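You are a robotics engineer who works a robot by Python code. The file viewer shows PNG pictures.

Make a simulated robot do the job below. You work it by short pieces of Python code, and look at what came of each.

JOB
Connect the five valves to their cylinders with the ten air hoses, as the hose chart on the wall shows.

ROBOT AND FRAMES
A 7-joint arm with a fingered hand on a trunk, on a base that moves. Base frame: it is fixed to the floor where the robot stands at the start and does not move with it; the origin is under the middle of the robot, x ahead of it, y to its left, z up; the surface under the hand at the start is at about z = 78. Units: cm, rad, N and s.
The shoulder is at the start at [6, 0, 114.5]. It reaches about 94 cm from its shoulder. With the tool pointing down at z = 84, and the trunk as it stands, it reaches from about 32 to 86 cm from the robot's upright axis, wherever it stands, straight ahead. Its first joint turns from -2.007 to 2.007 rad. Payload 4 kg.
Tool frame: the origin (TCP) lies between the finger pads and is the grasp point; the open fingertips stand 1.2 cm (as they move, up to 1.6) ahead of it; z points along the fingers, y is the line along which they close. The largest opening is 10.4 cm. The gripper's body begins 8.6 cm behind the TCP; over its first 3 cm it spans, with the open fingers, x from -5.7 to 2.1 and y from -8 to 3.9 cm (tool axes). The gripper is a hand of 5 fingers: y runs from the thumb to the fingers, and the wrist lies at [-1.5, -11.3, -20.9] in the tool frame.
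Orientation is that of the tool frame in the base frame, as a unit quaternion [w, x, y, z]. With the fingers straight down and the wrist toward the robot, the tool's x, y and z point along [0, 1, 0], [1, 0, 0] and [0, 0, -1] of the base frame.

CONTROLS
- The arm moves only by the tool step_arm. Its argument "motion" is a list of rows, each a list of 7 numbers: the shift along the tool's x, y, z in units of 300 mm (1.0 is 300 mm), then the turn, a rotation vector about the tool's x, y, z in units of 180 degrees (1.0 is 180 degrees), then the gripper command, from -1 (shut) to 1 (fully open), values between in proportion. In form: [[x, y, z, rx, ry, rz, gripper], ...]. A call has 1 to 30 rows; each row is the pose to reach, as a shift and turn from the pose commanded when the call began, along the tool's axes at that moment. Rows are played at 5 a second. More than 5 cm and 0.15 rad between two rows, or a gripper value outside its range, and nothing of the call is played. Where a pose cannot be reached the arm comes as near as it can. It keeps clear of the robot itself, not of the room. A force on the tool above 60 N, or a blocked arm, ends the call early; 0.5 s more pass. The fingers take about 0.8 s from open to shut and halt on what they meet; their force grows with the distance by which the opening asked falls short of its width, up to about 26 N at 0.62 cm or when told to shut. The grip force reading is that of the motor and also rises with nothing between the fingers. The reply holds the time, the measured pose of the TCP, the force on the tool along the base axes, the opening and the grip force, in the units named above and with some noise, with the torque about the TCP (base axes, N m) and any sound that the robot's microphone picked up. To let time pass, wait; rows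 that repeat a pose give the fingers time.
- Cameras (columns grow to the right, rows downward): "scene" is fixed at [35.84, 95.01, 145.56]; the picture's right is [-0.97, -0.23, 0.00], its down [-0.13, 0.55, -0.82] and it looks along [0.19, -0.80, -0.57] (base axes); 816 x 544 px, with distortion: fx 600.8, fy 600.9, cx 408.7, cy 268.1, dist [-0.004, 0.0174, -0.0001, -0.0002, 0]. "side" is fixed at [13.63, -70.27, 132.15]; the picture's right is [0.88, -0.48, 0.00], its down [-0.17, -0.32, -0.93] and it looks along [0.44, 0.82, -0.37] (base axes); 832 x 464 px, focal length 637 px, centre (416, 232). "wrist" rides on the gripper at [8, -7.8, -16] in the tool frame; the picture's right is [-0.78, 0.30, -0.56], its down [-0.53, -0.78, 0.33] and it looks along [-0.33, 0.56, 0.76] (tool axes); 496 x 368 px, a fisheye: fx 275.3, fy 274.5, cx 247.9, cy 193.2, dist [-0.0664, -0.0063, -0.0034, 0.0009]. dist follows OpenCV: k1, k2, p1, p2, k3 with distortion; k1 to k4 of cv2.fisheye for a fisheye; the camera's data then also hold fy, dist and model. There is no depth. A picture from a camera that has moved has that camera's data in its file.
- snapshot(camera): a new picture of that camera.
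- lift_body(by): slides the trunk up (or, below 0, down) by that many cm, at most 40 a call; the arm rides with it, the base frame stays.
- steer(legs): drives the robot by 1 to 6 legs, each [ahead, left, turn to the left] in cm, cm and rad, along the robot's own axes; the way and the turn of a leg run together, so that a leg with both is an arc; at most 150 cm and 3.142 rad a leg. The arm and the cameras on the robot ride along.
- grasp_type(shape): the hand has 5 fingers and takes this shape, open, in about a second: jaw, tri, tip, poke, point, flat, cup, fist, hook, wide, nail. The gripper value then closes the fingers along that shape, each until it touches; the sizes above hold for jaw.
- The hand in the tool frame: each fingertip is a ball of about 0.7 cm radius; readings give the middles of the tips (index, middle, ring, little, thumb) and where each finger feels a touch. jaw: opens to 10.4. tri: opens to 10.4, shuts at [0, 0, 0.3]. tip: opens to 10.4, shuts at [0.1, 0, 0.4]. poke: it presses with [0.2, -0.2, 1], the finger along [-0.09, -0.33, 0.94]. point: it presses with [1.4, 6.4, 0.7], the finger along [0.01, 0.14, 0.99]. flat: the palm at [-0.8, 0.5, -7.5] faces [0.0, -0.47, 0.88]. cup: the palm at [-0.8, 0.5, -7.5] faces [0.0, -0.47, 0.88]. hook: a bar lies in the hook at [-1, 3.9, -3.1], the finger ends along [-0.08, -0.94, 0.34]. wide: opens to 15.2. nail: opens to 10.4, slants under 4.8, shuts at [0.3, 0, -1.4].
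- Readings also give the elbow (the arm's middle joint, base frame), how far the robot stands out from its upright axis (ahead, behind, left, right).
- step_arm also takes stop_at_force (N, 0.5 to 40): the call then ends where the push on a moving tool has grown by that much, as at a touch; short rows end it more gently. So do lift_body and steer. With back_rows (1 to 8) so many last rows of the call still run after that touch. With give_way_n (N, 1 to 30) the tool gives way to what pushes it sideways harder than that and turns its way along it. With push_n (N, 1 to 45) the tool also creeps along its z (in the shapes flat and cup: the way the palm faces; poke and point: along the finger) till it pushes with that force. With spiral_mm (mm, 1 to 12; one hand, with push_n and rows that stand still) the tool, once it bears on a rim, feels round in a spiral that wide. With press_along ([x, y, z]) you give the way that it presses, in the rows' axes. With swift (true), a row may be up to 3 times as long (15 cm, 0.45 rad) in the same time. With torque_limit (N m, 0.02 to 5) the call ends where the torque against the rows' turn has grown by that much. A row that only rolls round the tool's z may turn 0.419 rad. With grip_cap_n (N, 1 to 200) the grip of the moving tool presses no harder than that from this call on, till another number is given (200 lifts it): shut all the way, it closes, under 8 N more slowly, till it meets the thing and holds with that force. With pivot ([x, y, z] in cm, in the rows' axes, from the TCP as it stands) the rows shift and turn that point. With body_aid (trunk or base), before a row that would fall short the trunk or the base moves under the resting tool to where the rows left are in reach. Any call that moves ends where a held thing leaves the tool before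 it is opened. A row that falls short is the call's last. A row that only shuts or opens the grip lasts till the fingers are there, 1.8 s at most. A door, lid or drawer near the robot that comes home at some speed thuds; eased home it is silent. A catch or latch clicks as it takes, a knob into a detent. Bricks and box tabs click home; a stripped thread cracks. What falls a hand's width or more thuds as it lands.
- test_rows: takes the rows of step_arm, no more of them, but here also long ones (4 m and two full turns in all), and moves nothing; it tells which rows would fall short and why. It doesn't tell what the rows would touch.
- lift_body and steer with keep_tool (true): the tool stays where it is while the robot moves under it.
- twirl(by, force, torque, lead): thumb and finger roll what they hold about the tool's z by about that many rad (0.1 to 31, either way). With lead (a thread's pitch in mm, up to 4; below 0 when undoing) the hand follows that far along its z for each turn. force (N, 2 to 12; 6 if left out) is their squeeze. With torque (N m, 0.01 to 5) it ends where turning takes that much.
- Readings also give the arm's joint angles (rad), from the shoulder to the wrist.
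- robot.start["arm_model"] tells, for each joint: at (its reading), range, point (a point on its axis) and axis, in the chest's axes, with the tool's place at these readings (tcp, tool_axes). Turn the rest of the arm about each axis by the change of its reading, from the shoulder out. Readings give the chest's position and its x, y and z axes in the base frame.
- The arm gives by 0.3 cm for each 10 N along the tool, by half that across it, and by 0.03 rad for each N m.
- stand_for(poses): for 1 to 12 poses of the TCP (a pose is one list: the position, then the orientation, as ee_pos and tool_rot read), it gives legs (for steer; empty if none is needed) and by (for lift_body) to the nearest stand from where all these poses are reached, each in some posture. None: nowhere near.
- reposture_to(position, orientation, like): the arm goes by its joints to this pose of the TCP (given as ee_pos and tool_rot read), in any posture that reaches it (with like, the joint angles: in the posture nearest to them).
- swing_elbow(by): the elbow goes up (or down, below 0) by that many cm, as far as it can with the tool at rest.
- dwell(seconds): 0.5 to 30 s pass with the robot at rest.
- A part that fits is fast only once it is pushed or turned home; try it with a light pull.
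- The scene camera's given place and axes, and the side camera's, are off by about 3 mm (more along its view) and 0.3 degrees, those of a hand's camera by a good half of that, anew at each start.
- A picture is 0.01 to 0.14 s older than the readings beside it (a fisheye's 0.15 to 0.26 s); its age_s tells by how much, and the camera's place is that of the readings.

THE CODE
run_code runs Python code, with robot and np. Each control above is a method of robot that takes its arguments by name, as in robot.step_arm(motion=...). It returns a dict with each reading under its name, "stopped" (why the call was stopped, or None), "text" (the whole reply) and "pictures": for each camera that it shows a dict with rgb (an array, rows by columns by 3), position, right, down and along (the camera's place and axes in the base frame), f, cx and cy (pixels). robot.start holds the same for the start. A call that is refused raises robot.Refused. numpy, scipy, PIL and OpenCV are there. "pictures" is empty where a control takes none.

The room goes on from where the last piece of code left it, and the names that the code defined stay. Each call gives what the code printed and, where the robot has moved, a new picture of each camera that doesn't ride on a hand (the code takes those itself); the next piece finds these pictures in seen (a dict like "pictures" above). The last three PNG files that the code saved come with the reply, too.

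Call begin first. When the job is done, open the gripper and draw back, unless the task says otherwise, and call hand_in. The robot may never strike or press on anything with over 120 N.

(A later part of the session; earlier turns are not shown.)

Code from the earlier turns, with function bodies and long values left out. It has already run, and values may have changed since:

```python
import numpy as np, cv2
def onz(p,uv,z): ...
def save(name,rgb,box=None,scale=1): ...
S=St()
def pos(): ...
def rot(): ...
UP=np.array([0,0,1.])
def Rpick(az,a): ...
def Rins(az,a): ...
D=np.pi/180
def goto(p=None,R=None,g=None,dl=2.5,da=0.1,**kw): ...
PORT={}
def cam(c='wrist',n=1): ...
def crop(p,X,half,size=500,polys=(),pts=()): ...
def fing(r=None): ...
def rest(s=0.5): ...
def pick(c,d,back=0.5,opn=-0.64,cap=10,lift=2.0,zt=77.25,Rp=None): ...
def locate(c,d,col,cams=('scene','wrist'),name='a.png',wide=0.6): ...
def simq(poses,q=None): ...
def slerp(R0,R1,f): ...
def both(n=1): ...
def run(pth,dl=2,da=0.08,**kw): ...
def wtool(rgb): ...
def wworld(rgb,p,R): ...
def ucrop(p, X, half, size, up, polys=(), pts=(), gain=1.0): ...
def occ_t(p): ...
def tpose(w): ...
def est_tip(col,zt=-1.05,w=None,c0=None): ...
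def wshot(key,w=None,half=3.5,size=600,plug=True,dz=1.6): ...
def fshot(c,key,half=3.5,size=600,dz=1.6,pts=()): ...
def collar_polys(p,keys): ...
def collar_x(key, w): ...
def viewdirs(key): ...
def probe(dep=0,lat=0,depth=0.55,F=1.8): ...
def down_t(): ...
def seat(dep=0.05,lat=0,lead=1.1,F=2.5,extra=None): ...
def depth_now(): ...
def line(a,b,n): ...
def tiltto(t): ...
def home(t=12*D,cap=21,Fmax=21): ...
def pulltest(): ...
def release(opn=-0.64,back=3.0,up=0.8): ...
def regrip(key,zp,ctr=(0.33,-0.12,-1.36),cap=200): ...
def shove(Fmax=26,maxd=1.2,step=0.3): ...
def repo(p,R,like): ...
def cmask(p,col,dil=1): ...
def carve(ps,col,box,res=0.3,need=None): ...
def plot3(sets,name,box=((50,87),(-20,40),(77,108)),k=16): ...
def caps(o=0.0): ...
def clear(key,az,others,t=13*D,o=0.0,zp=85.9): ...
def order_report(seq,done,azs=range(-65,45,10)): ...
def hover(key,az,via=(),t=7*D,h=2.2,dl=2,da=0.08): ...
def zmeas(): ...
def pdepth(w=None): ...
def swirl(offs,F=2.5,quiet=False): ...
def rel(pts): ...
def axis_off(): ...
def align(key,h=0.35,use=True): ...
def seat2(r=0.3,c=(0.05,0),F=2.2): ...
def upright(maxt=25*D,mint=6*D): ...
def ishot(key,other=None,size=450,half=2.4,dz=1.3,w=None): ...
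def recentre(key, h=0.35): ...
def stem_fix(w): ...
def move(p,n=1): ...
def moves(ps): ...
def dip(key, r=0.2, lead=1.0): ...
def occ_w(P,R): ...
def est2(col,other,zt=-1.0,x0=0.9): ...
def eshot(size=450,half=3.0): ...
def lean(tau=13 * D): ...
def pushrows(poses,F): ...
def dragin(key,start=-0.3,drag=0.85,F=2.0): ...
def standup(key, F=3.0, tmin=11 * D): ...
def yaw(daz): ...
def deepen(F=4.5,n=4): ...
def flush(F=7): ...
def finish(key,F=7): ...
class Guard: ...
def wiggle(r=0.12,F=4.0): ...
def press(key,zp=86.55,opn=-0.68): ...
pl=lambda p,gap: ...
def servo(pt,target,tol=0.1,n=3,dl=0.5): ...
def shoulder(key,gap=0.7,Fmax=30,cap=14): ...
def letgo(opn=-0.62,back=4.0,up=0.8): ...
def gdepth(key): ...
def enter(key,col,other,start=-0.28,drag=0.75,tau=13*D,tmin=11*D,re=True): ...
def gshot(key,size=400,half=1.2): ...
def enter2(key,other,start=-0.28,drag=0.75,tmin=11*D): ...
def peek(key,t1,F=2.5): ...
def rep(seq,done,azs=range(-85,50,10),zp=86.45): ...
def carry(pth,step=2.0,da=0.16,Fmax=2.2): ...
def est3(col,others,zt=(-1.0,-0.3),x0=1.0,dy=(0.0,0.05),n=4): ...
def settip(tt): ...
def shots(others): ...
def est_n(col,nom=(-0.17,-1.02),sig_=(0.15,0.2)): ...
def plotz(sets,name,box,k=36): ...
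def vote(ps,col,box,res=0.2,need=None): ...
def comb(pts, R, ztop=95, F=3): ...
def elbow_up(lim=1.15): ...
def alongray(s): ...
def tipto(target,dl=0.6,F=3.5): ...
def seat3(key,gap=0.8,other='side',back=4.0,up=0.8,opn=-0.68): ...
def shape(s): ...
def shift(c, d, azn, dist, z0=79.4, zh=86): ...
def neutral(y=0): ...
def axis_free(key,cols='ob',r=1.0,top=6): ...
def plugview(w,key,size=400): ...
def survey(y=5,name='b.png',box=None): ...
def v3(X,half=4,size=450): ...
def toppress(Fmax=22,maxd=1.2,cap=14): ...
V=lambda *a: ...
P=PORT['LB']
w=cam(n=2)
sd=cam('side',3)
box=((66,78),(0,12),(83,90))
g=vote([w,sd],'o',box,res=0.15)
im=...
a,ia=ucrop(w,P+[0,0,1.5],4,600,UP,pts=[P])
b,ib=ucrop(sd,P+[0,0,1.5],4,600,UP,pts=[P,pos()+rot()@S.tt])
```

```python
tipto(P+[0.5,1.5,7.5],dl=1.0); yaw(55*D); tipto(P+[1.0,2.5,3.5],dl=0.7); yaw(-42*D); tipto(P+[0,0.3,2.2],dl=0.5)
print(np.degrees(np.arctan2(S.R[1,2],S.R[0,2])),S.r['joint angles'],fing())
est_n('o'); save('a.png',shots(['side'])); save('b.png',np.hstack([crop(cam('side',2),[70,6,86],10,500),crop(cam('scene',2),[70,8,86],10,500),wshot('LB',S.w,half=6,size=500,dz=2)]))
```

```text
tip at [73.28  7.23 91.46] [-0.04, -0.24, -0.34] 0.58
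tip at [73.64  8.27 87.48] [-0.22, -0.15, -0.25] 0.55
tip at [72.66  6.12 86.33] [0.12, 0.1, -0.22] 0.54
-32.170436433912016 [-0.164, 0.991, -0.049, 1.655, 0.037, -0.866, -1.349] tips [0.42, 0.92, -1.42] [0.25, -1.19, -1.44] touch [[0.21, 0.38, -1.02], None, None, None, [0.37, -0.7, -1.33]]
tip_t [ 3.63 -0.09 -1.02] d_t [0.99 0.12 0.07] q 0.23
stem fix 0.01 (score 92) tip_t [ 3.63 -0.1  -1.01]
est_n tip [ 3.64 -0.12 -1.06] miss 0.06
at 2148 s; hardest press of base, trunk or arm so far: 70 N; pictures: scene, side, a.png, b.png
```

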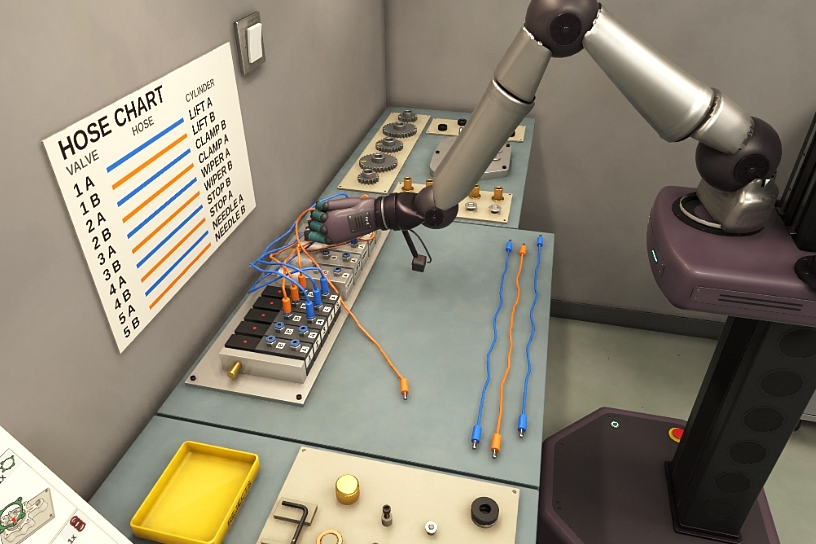

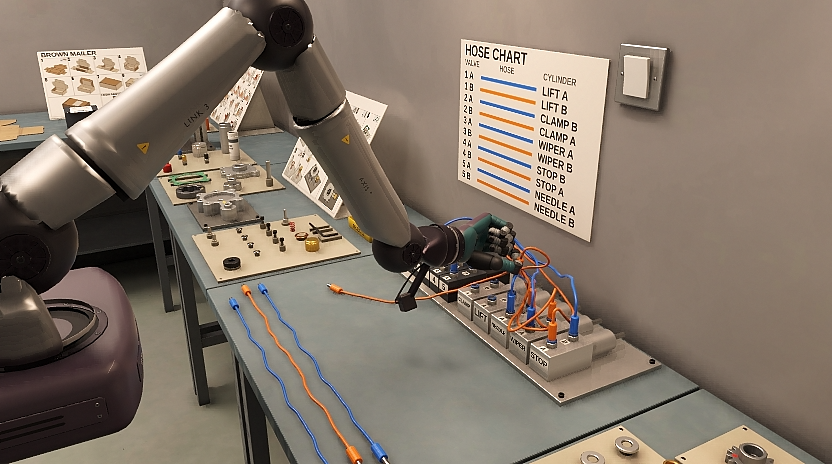

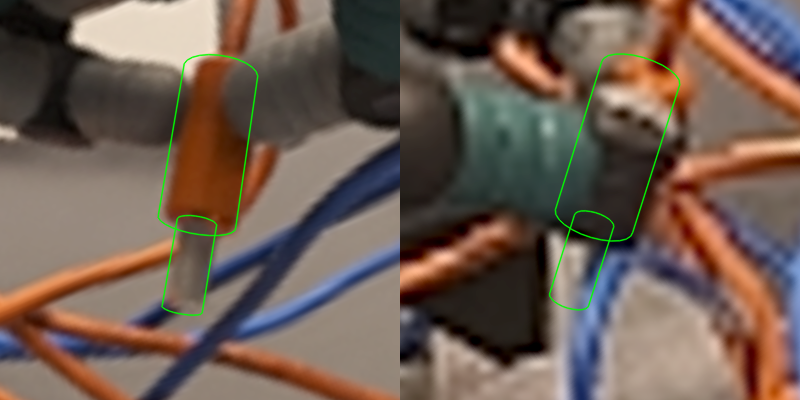

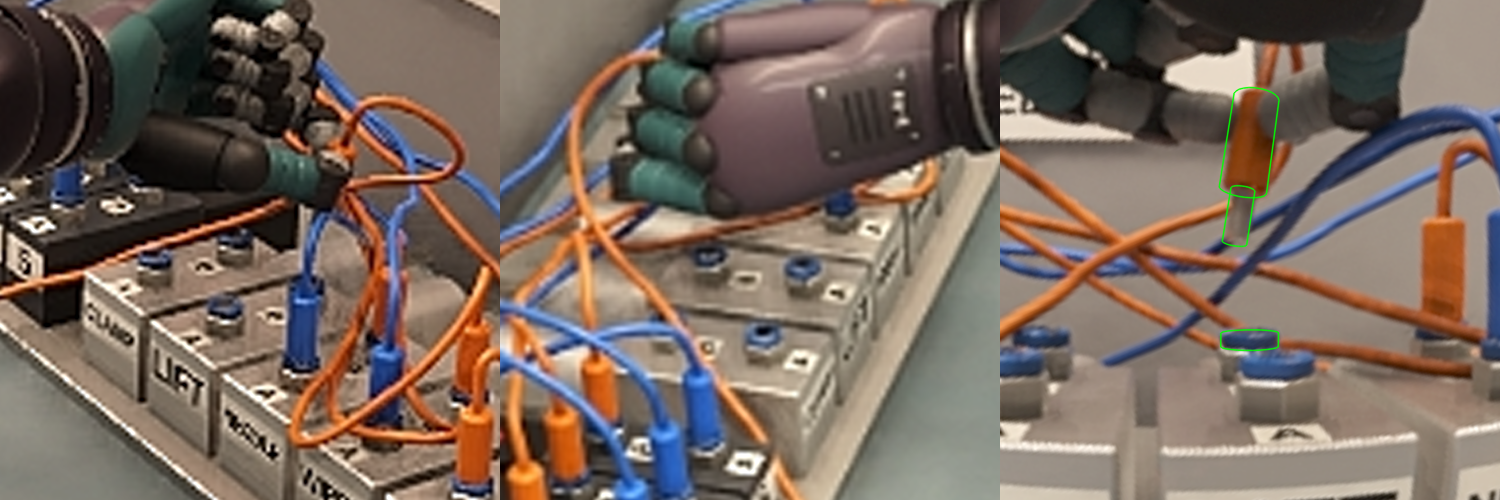

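```python
lean(13*D); tipto(P+[-0.2,0.1,1.0],dl=0.5); est_n('o'); b=shots(['scene'])
dp=enter2('LB','scene',start=-0.28,drag=0.72,tmin=12*D); save('b.png',b)
```

```text
t 13.7 lean [-0.19  0.12 -0.98] camera low at home 79.9
tip at [72.47  5.74 85.07] [-0.46, 0.29, 0.06] 0.51
tip_t [ 3.58 -0.43 -1.02] d_t [ 1.   -0.04  0.01] q 0.22
stem fix 0.02 (score 144) tip_t [ 3.58 -0.45 -1.01]
est_n tip [ 3.53 -0.37 -0.84] miss 0.27
dragged: depth 0.18 [-0.24, 0.94, 2.5]
stood up by [-0.77  0.36] depth 0.33 [1.3, 0.63, 3.06]
off axis [ 0.14 -0.06]
wiggled [0.9, 1.46, 3.62] z 86.83
depth 0.59 tips [0.49, 0.84, -1.29] [0.17, -1.24, -1.48] touch [[0.48, 0.41, -1.21], None, None, None, [0.09, -0.69, -1.04]] [-0.187, 1.073, -0.061, 1.651, 0.061, -0.981, -1.415]
at 2167 s; hardest press of base, trunk or arm so far: 70 N; pictures: scene, side, a.png, b.png
```

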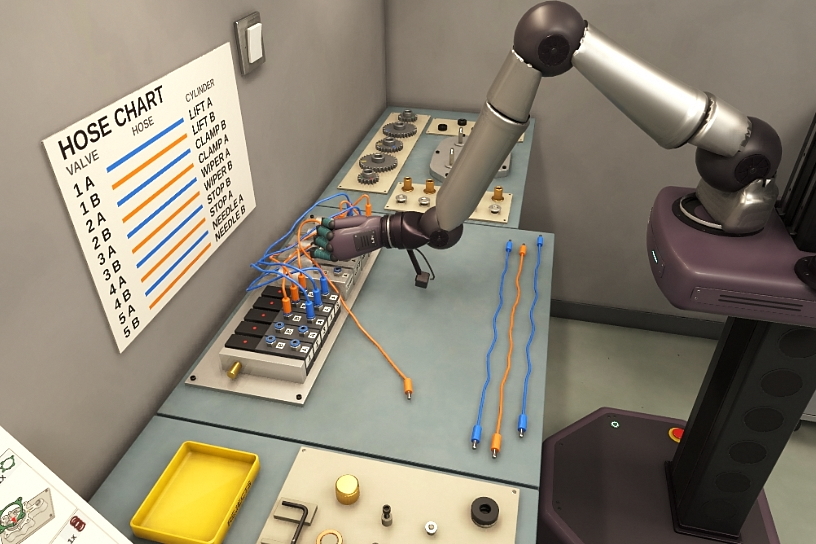

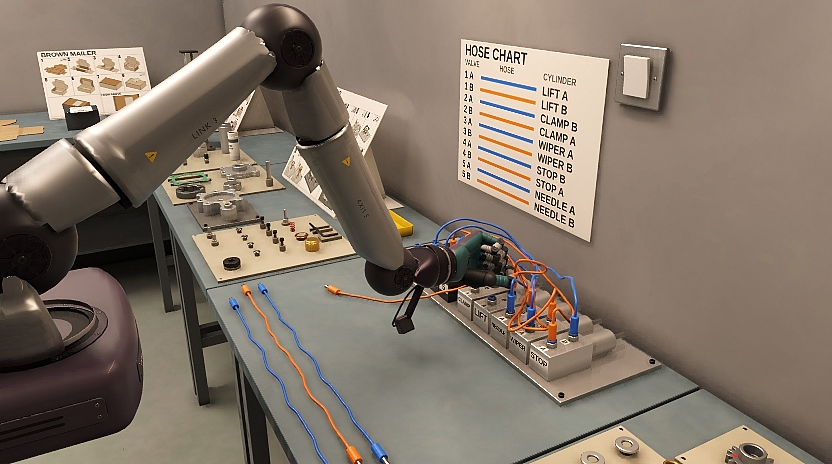

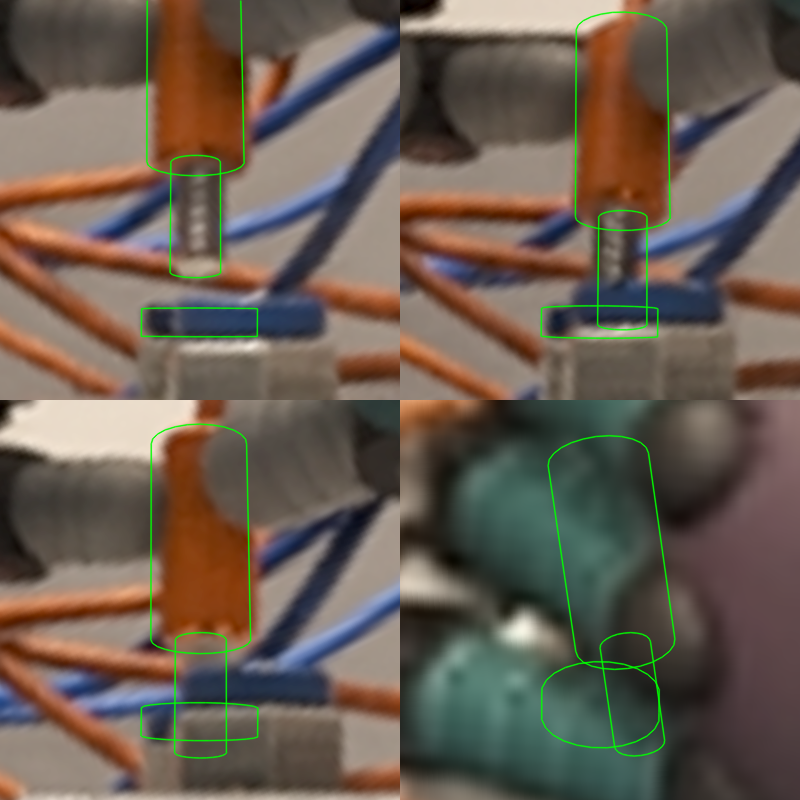

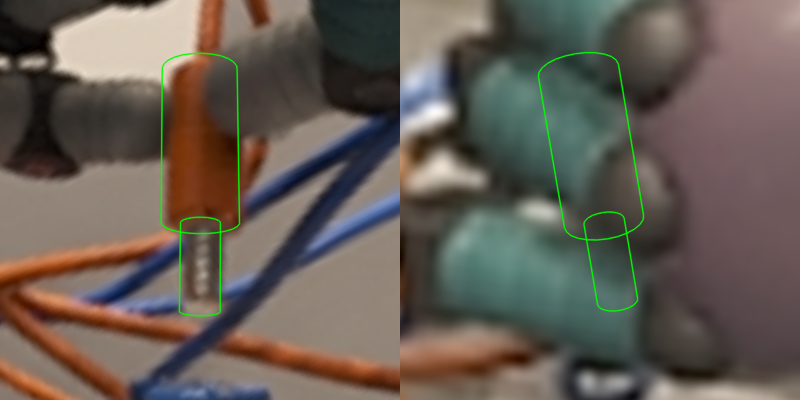

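```python
peek('LB',24*D); w=cam(n=3); save('a.png',np.hstack([wshot('LB',w,plug=False,half=2.2,size=500,dz=1.2),wshot('LB',w,plug=False,half=1.0,size=500,dz=0.3),crop(cam('side',3),P+[0,0,1],4,500)]))
```

```text
[2.62, 0.53, 1.88] tips [0.49, 0.84, -1.29] [0.27, -1.18, -1.64] touch [[0.59, 0.4, -0.94], None, None, None, [0.11, -0.63, -1.17]] depth 0.62
at 2170 s; hardest press of base, trunk or arm so far: 70 N; pictures: scene, side, a.png
```

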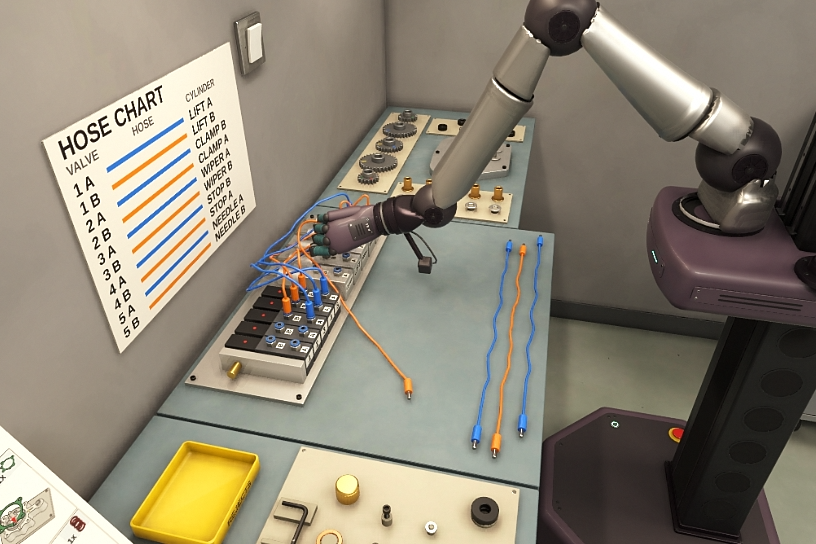

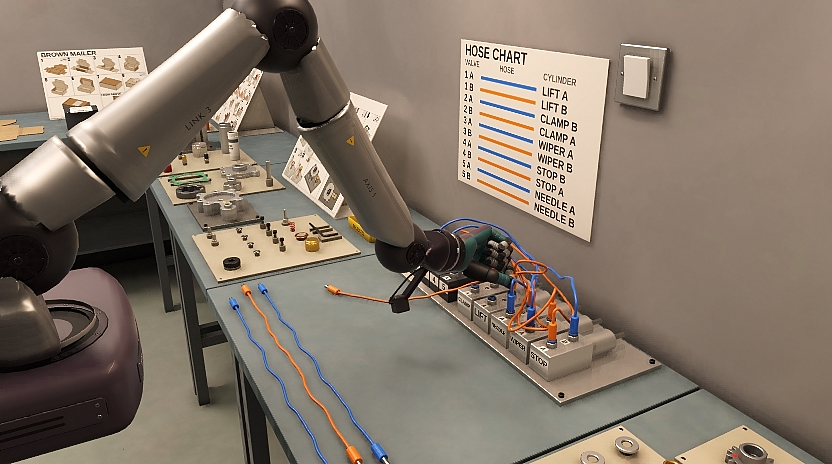

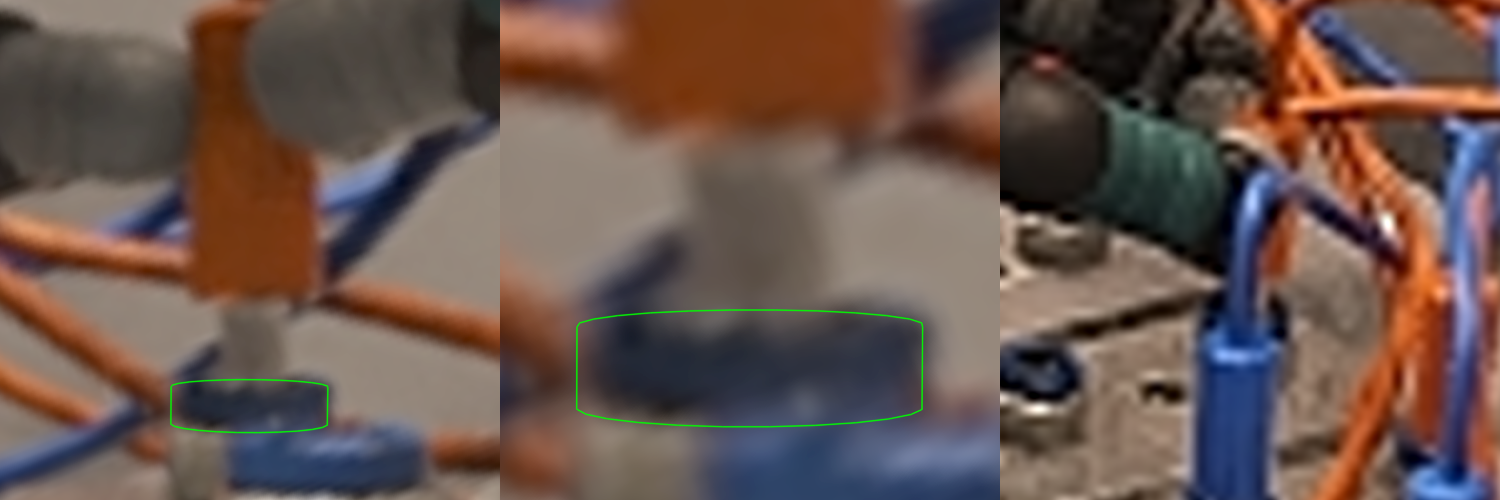

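```python
peek('LB',14*D); sn=seat3('LB',gap=0.76,other='side',back=4.0,up=1.0)
```

```text
[-0.15, 1.41, 2.67] tips [0.49, 0.84, -1.29] [0.3, -1.17, -1.55] touch [[0.5, 0.37, -0.97], None, None, None, [0.09, -0.59, -1.04]] depth 0.71
left [-0.12 -0.09 -0.04]
t2182.0 p[74.0, 4.99, 88.32] F[0.0, -1.0, 2.1] M[-0.01, 0.05, 0.0] w0.00 gf13.7  [-0.58, -0.06, 2.5] tips [0.38, 0.38, -1.41] [0.27, -0.89, -1.55] touch [[1.0, 0.37, -1.21], None, None, None, None]
 push 0.23 [-0.23, 0.29, 7.28] [] w 0.0
 push 0.23 [-0.06, 0.5, 9.29] [] w 0.0
 push 0.48 [-0.32, 0.57, 11.78] [] w 0.0
 push 0.60 [-1.21, 0.36, 14.67] [] w 0.0
 push 0.63 [-1.7, 0.54, 17.7] [] w 0.0
 push 1.06 [-2.92, -0.04, 14.84] ['heard: snap'] w 0.0
tips [0.38, 0.38, -1.41] [0.18, -0.91, -1.54] touch [[0.93, 0.33, -1.29], None, None, None, [0.87, -0.55, -1.32]]
SNAP
released t2194.2 p[70.76, 7.08, 88.72] F[-0.6, -0.4, -0.8] M[-0.01, -0.03, 0.02] w1.92 gf0.1
at 2194 s; hardest press of base, trunk or arm so far: 70 N; pictures: scene, side, a.png
```

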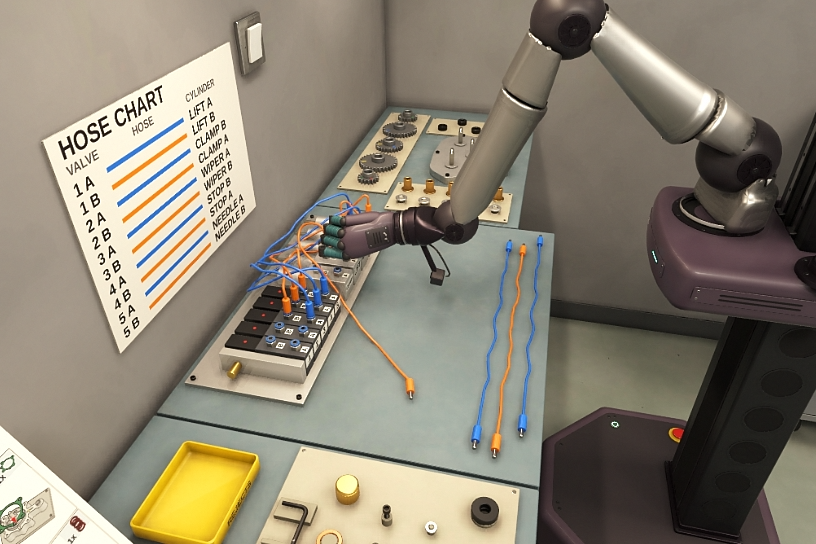

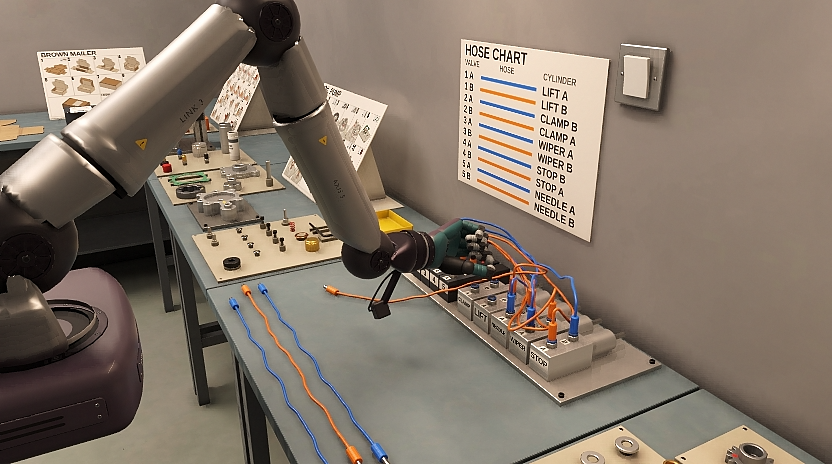

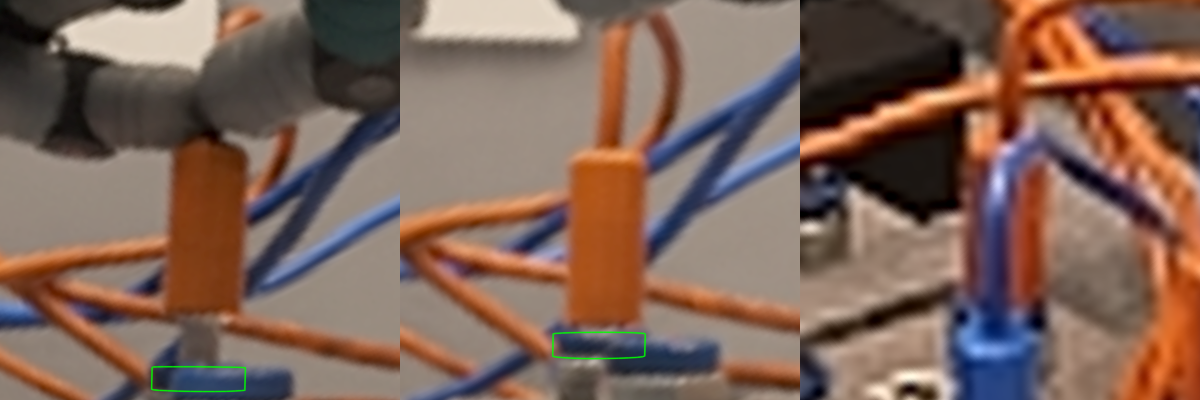

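```python
w=cam(n=4); a=ucrop(w,P+[0,0,0.3],1.0,500,UP)[0]; a2=plugview(w,'LB',500)
goto(S.p+[-1.5,1,1.5],Rins(-45*D,16*D),dl=0.8); rest(); w=cam(n=4)
save('a.png',np.hstack([a,a2,ucrop(w,P+[0,0,0.3],1.0,500,UP)[0]])); save('b.png',np.hstack([plugview(w,k) for k in ('LB','NB','NA')]))
```

```text
at 2196 s; hardest press of base, trunk or arm so far: 70 N; pictures: scene, side, a.png, b.png
```

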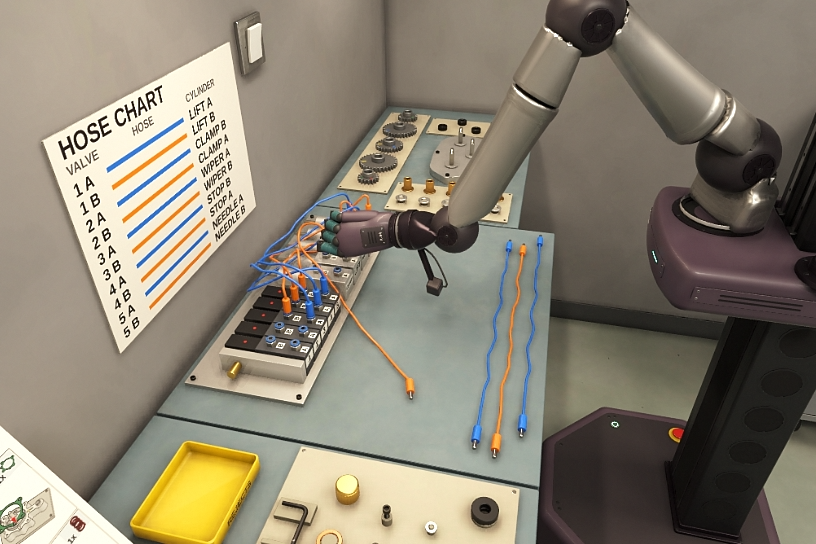

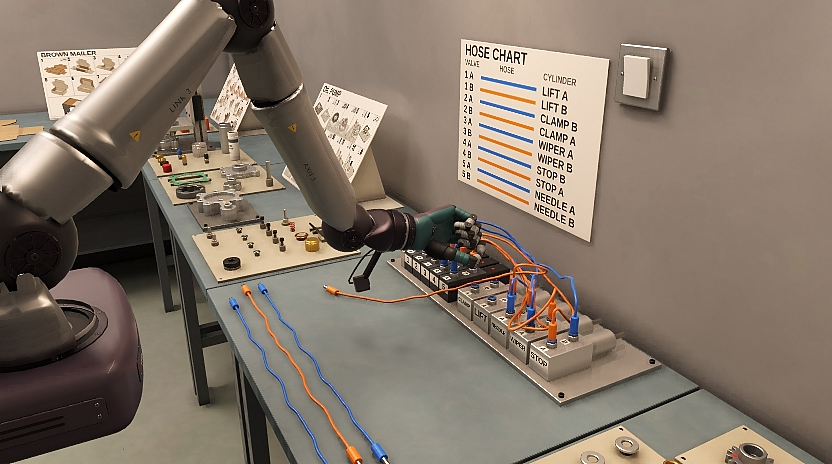

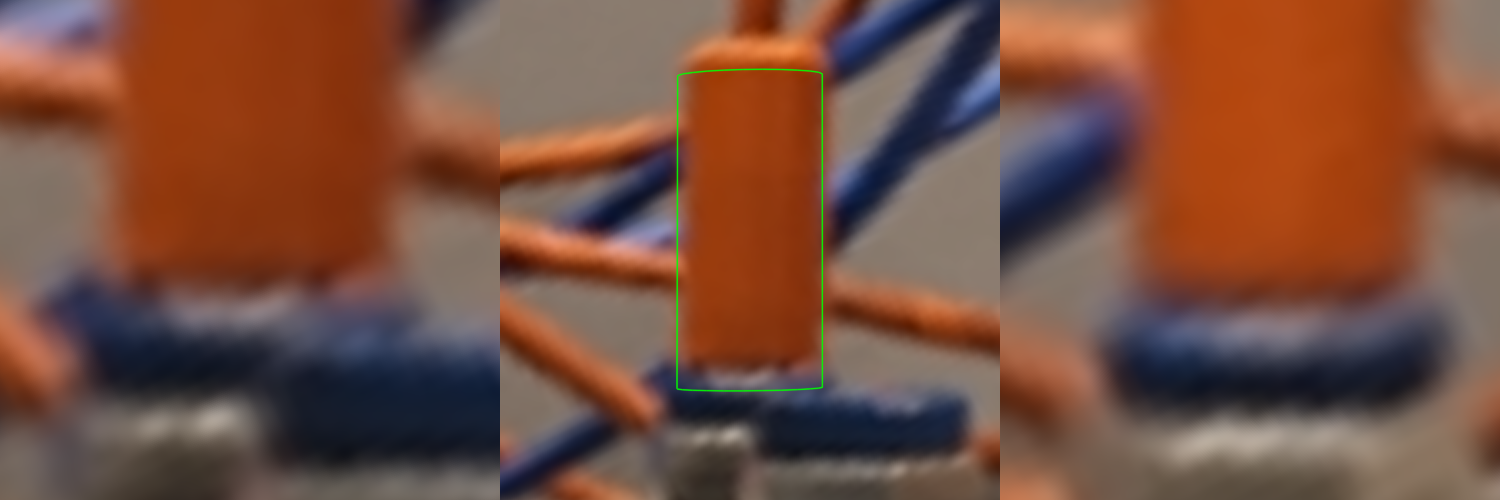

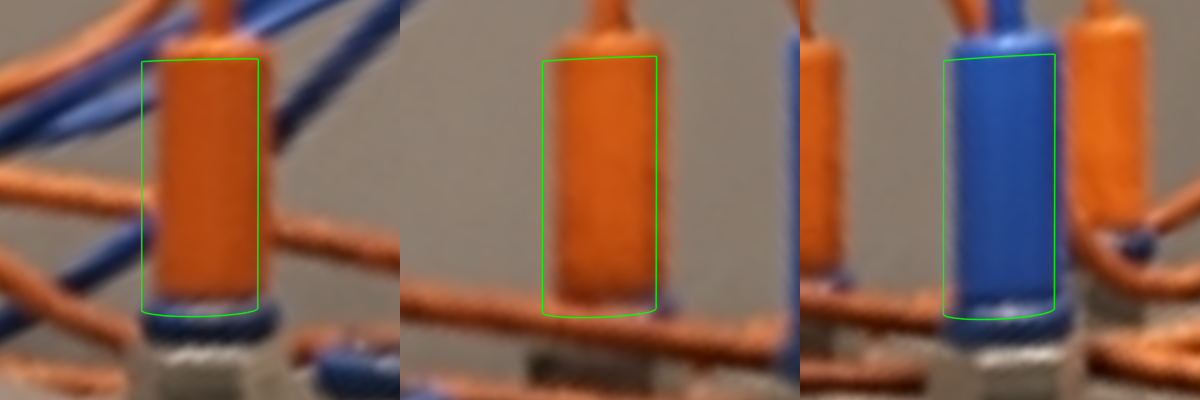

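```python
run([(V(62,12,98),Rins(-45*D,25*D))]); rest()
sc=cam('scene',2); X=np.array(onz(sc,(410,387),78.5)); print(X)
ok=run([(V(54,22,98),Rins(-55*D,65*D)),(np.r_[X[:2],86],Rpick(115*D,0))]); elbow_up(); shape('nail')
c,d=locate(X,V(-0.4,0.9,0),'o',cams=('side','wrist'),wide=1.2)
```

```text
[50.43 31.05 78.5 ]
elbow [23.51, 13.29, 135.56] [-0.663, 0.679, -0.059, 1.838, 1.431, -0.077, -1.265]
plug [50.43 30.85 78.53] [-0.3   0.95 -0.05] az 108 q 0.13
at 2203 s; hardest press of base, trunk or arm so far: 70 N; pictures: scene, side, a.png
```

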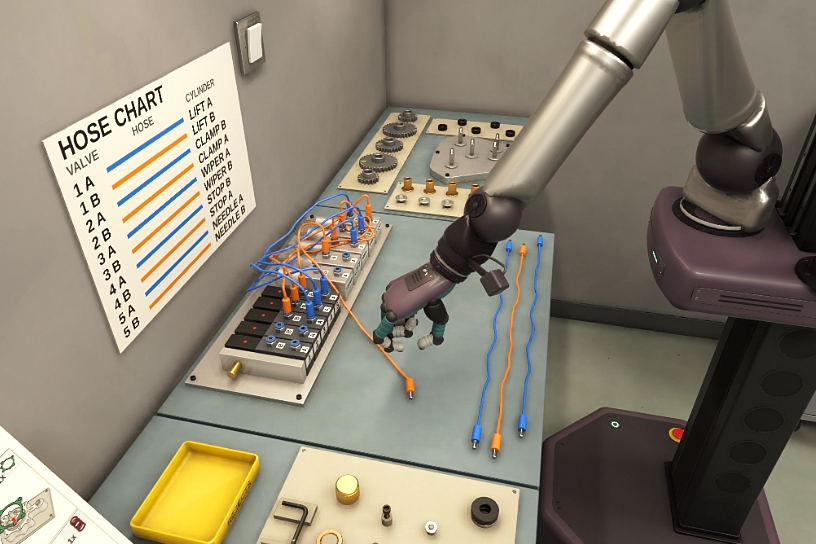

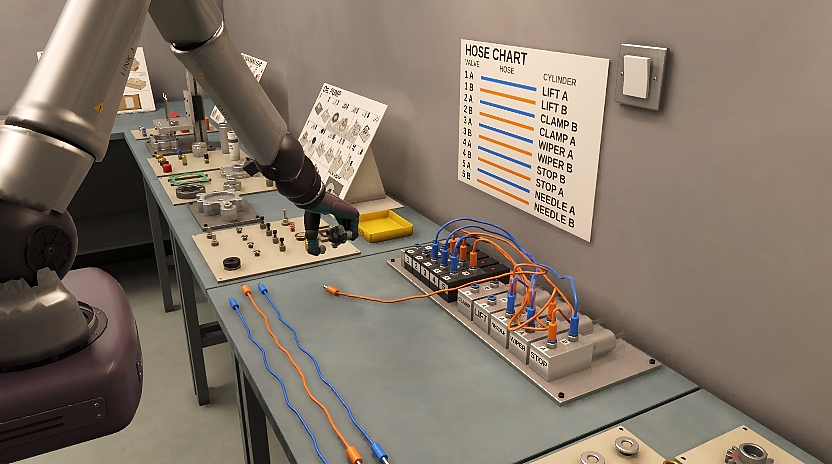

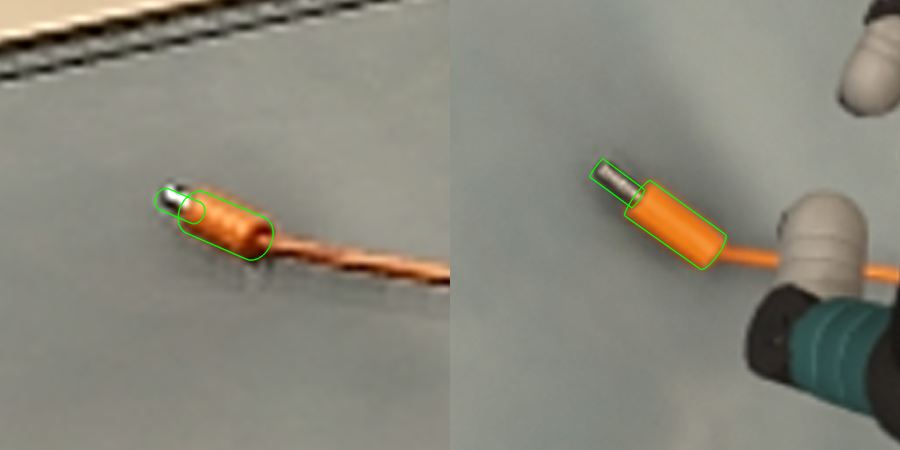

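```python
ok=pick(c,d,back=0.62,opn=-0.66); print(ok,S.r['joint angles'])
if ok and S.r['gripper_force']>8:
    ok=run([(V(53,28,88),Rpick(115*D,0)),(V(57,24,99),Rins(80*D,60*D)),(V(64,25,107),Rins(45*D,25*D))])
    if ok: ok=carry([([72,28,107],Rins(0*D,17*D)),([79,32,102],Rins(-30*D,17*D))])
    save('b.png',crop(cam('scene',2),[74,16,92],22,600))
```

```text
down t2207.8 p[50.63, 30.13, 77.37] F[-0.2, 0.5, 2.5] M[0.01, -0.01, 0.0] w1.92 gf0.0  tips [0.27, 1.61, -1.44] [0.32, -1.73, -1.56] touch [[0.58, 1.35, -0.64], None, None, None, [0.38, -1.73, -0.7]]
shut t2209.1 p[50.71, 30.07, 77.23] F[0.4, 0.7, 3.7] M[-0.02, 0.01, 0.03] w0.85 gf4.7  tips [0.42, 0.96, -1.39] [0.25, -1.27, -1.59] touch [[0.49, 0.99, -1.0], None, None, None, [0.34, -0.63, -1.42]]
up t2211.3 p[50.9, 29.98, 79.24] F[0.4, 0.0, 0.2] M[0.01, 0.0, -0.01] w0.53 gf10.0  tips [0.34, 0.9, -1.35] [0.32, -1.19, -1.47] touch [[0.28, 0.43, -1.27], None, None, None, [0.23, -0.69, -1.36]]
True [-0.487, 0.859, 0.175, 1.812, 1.051, -0.325, -0.867]
carried t2232.7 p[79.08, 32.18, 102.29] F[1.0, -0.2, 0.3] M[-0.03, 0.0, -0.02] w0.48 gf9.9  [-0.12, 0.04, -0.27] tips [0.56, 0.83, -1.42] [0.34, -1.16, -1.48] touch [[0.55, 0.35, -1.13], None, None, None, [0.25, -0.8, -1.45]] [-0.162, 1.152, 0.85, 1.105, 0.717, -0.796, -2.67]
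at 2233 s; hardest press of base, trunk or arm so far: 70 N; pictures: scene, side, b.png
```

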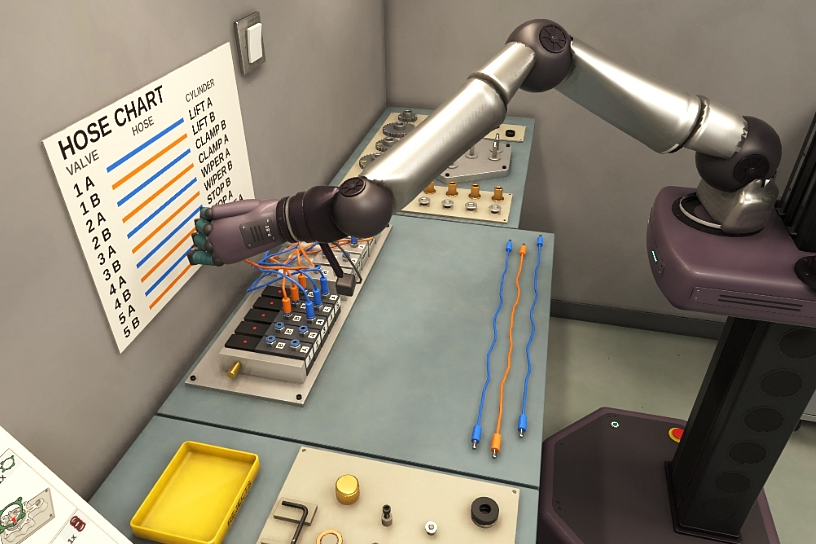

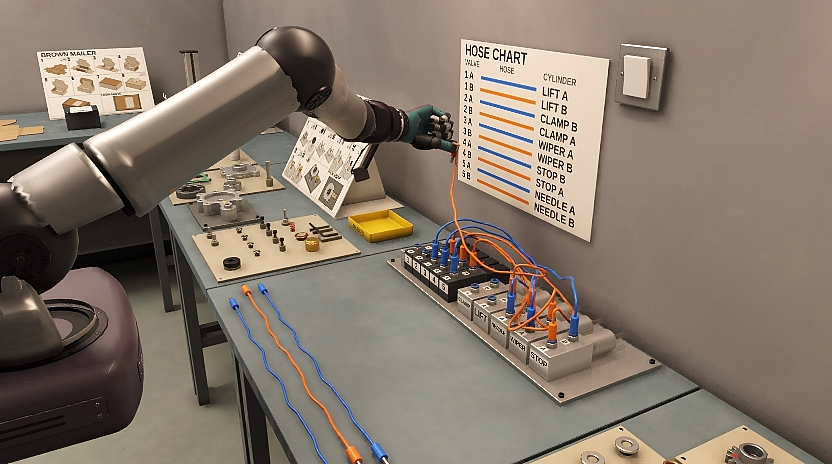

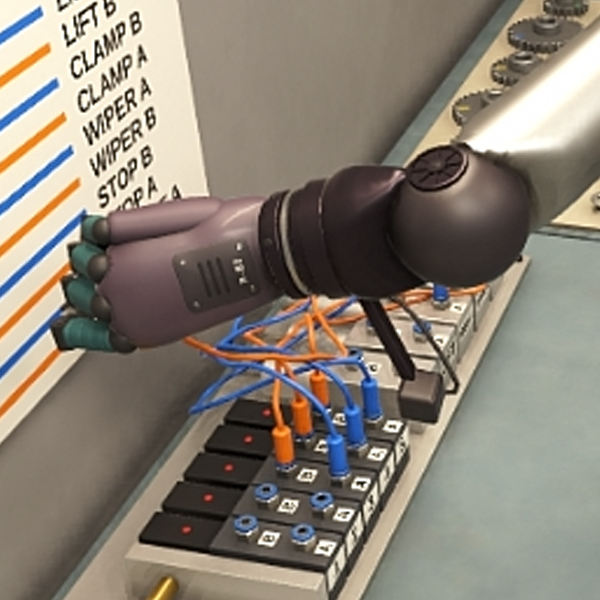

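```python
w=cam(n=2); sc=cam('scene',3); sd=cam('side',3)
save('a.png',np.hstack([crop(sd,[74,18,91],14,700),crop(sc,[74,16,88],11,700)]))
P_,R_=tpose(w); save('b.png',ucrop(w,[76,22,93],16,700,UP)[0])
```

```text
at 2233 s; hardest press of base, trunk or arm so far: 70 N; pictures: a.png, b.png
```

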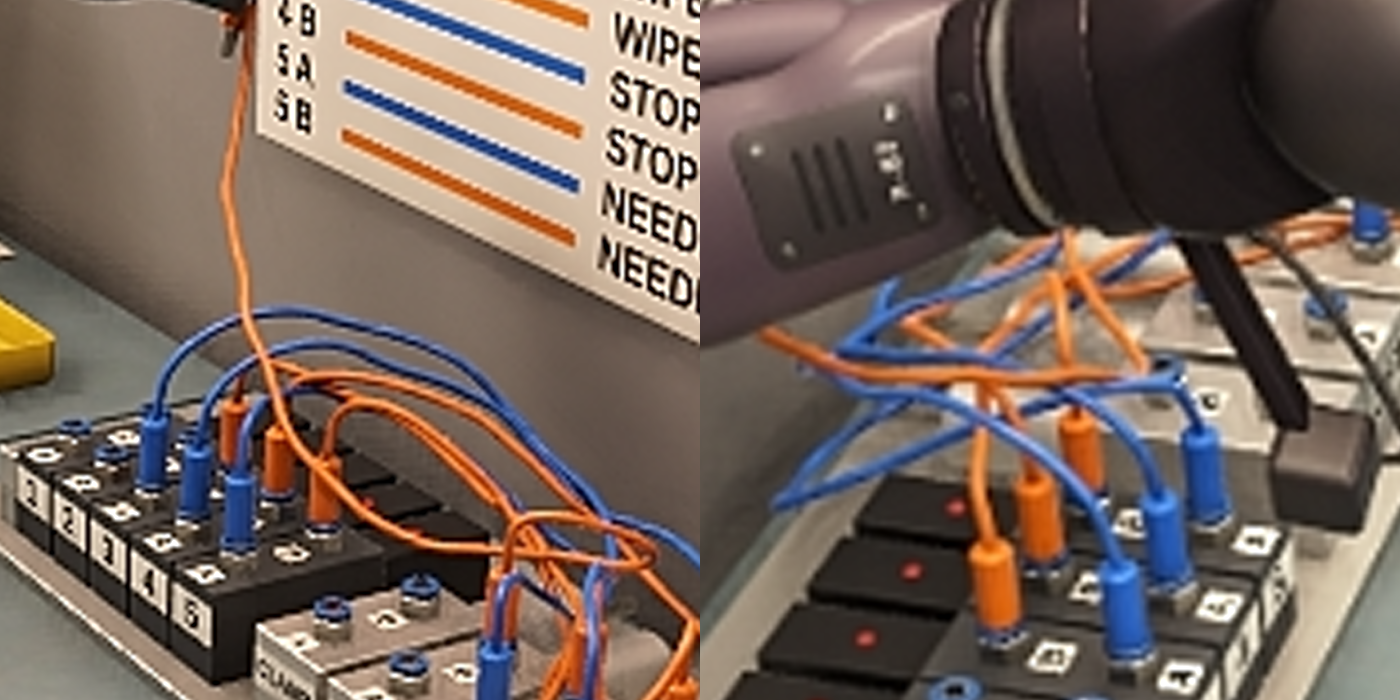

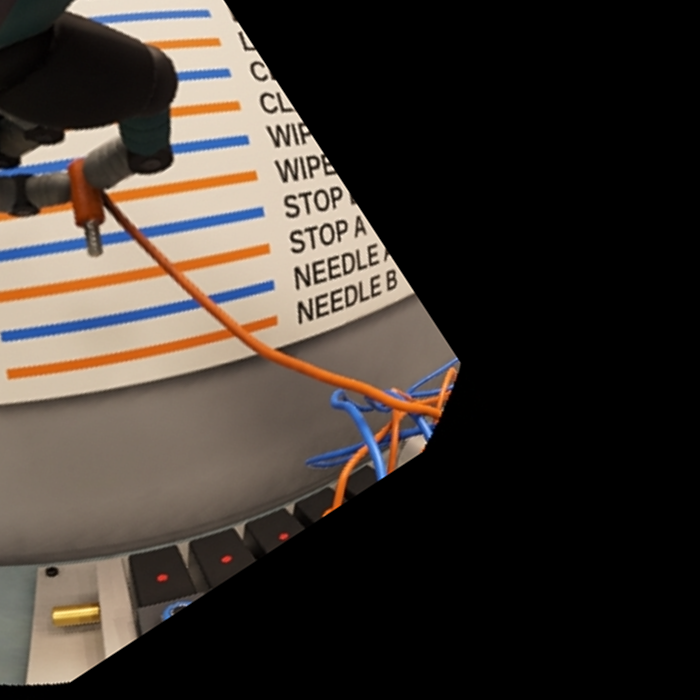

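```python
elbow_up()
ok=carry([([80,35,110],Rins(-20*D,17*D)),([81,33,113],Rins(-15*D,17*D))],step=1.5)
save('a.png',np.hstack([crop(cam('side',2),[76,20,97],20,700),crop(cam('scene',2),[74,16,92],16,700)]))
```

```text
elbow [33.0, 12.21, 127.18] [-0.431, 1.005, 0.262, 1.105, 0.944, -0.586, -2.374]
carried t2243.7 p[81.02, 33.03, 112.84] F[-0.5, -0.2, -0.2] M[-0.01, 0.0, 0.05] w0.48 gf9.7  [0.04, -0.11, -0.06] tips [0.56, 0.83, -1.42] [0.34, -1.16, -1.48] touch [[0.58, 0.37, -1.22], None, None, None, [0.43, -0.73, -1.36]] [-0.337, 0.855, 0.262, 1.044, 0.993, -0.173, -2.541]
at 2244 s; hardest press of base, trunk or arm so far: 70 N; pictures: scene, side, a.png
```

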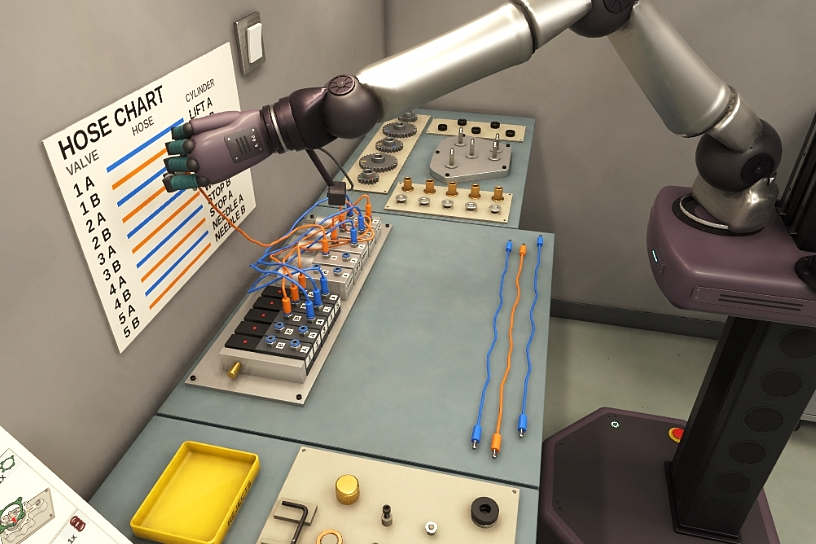

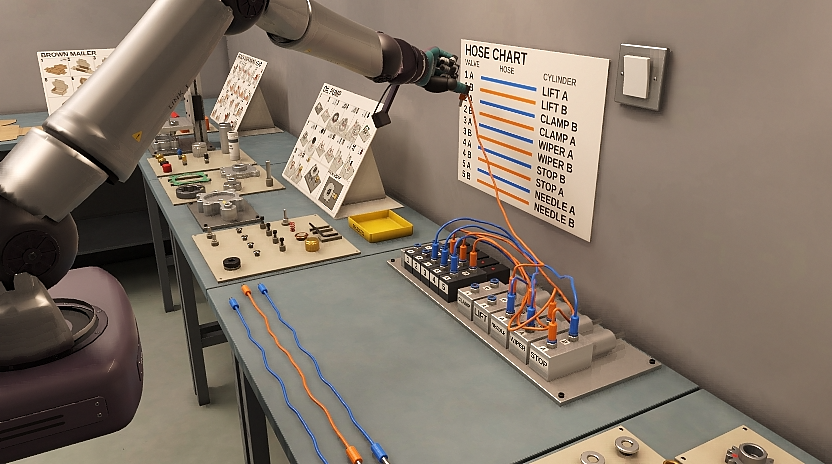

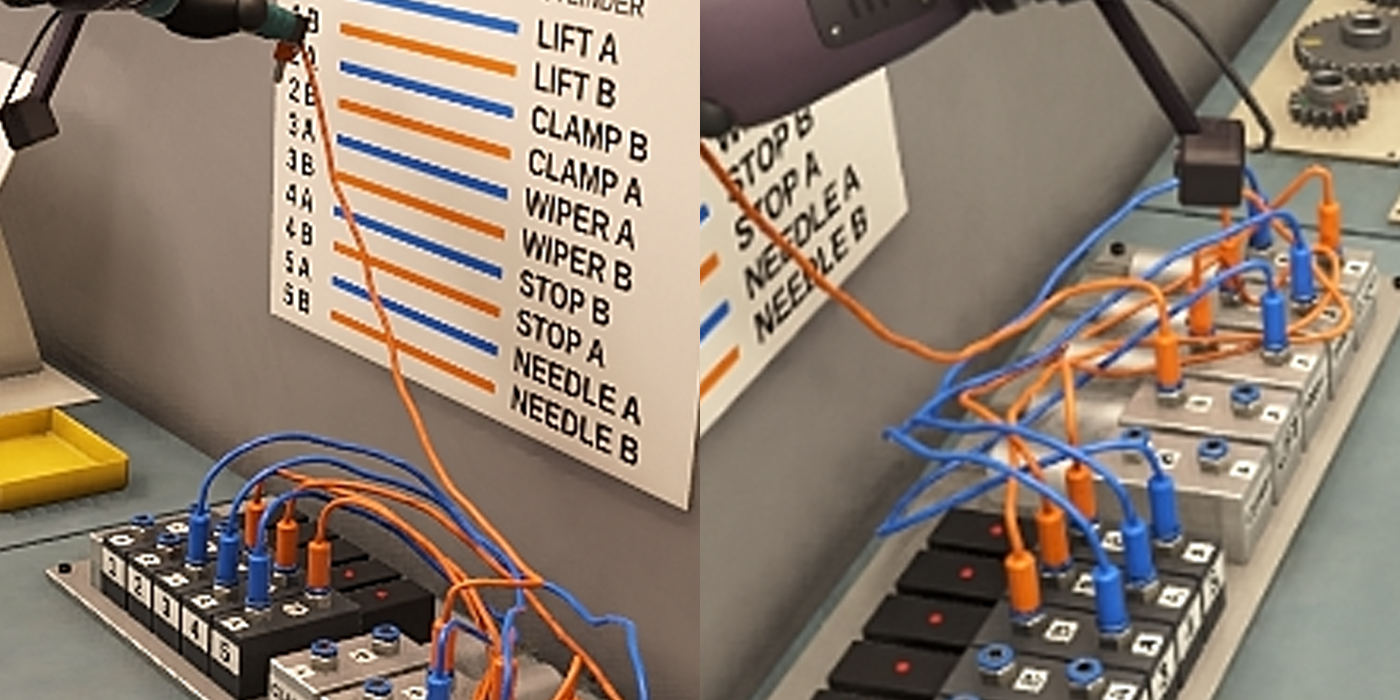

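```python
Ra=Rins(-45*D,17*D)
ok=carry([([81,32,102],Rins(-25*D,17*D)),([80.5,32,96],Rins(-40*D,17*D))],step=2.0)
ok=ok and hover('1B',-45*D,via=[(V(77,32,94),Ra)],t=16*D,h=2.0,dl=1.5); elbow_up(1.35)
est_n('o'); lean(13*D); est_n('o'); save('a.png',shots(['side','scene'])); save('b.png',np.hstack([crop(cam('scene',2),[74,20,88],16,550),wshot('1B',S.w,half=7,size=550,dz=2)]))
```

```text
carried t2253.8 p[80.31, 31.85, 95.86] F[0.2, 0.1, -0.4] M[0.0, 0.03, 0.04] w0.48 gf9.8  [0.24, 0.04, -0.05] tips [0.56, 0.83, -1.42] [0.34, -1.16, -1.48] touch [[0.5, 0.42, -1.2], None, None, None, [0.39, -0.74, -1.3]] [-0.464, 1.216, 0.321, 0.897, 1.045, -0.768, -2.485]
hover t2258.1 p[74.26, 29.72, 89.14] F[-0.6, 0.2, 0.3] M[0.03, -0.01, 0.01] w0.48 gf9.4  tips [0.56, 0.83, -1.42] [0.34, -1.16, -1.48] touch [[0.5, 0.43, -1.14], None, None, None, [0.42, -0.72, -1.25]] [-0.496, 1.23, 0.297, 1.122, 0.948, -0.977, -2.231]
elbow [35.22, 15.51, 119.89] [-0.496, 1.23, 0.297, 1.122, 0.948, -0.977, -2.231]
tip_t [ 3.48 -0.56 -1.02] d_t [ 1.   -0.08  0.05] q 0.26
stem fix 0.02 (score 134) tip_t [ 3.47 -0.58 -1.  ]
est_n tip [ 3.4  -0.46 -0.77] miss 0.39
t 19.3 lean [-0.16  0.16 -0.97] camera low at home 80.5
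tip_t [ 3.47 -0.56 -1.01] d_t [ 0.99 -0.08  0.07] q 0.26
stem fix 0.03 (score 144) tip_t [ 3.46 -0.59 -1.  ]
est_n tip [ 3.39 -0.47 -0.76] miss 0.40
at 2260 s; hardest press of base, trunk or arm so far: 70 N; pictures: scene, side, a.png, b.png
```

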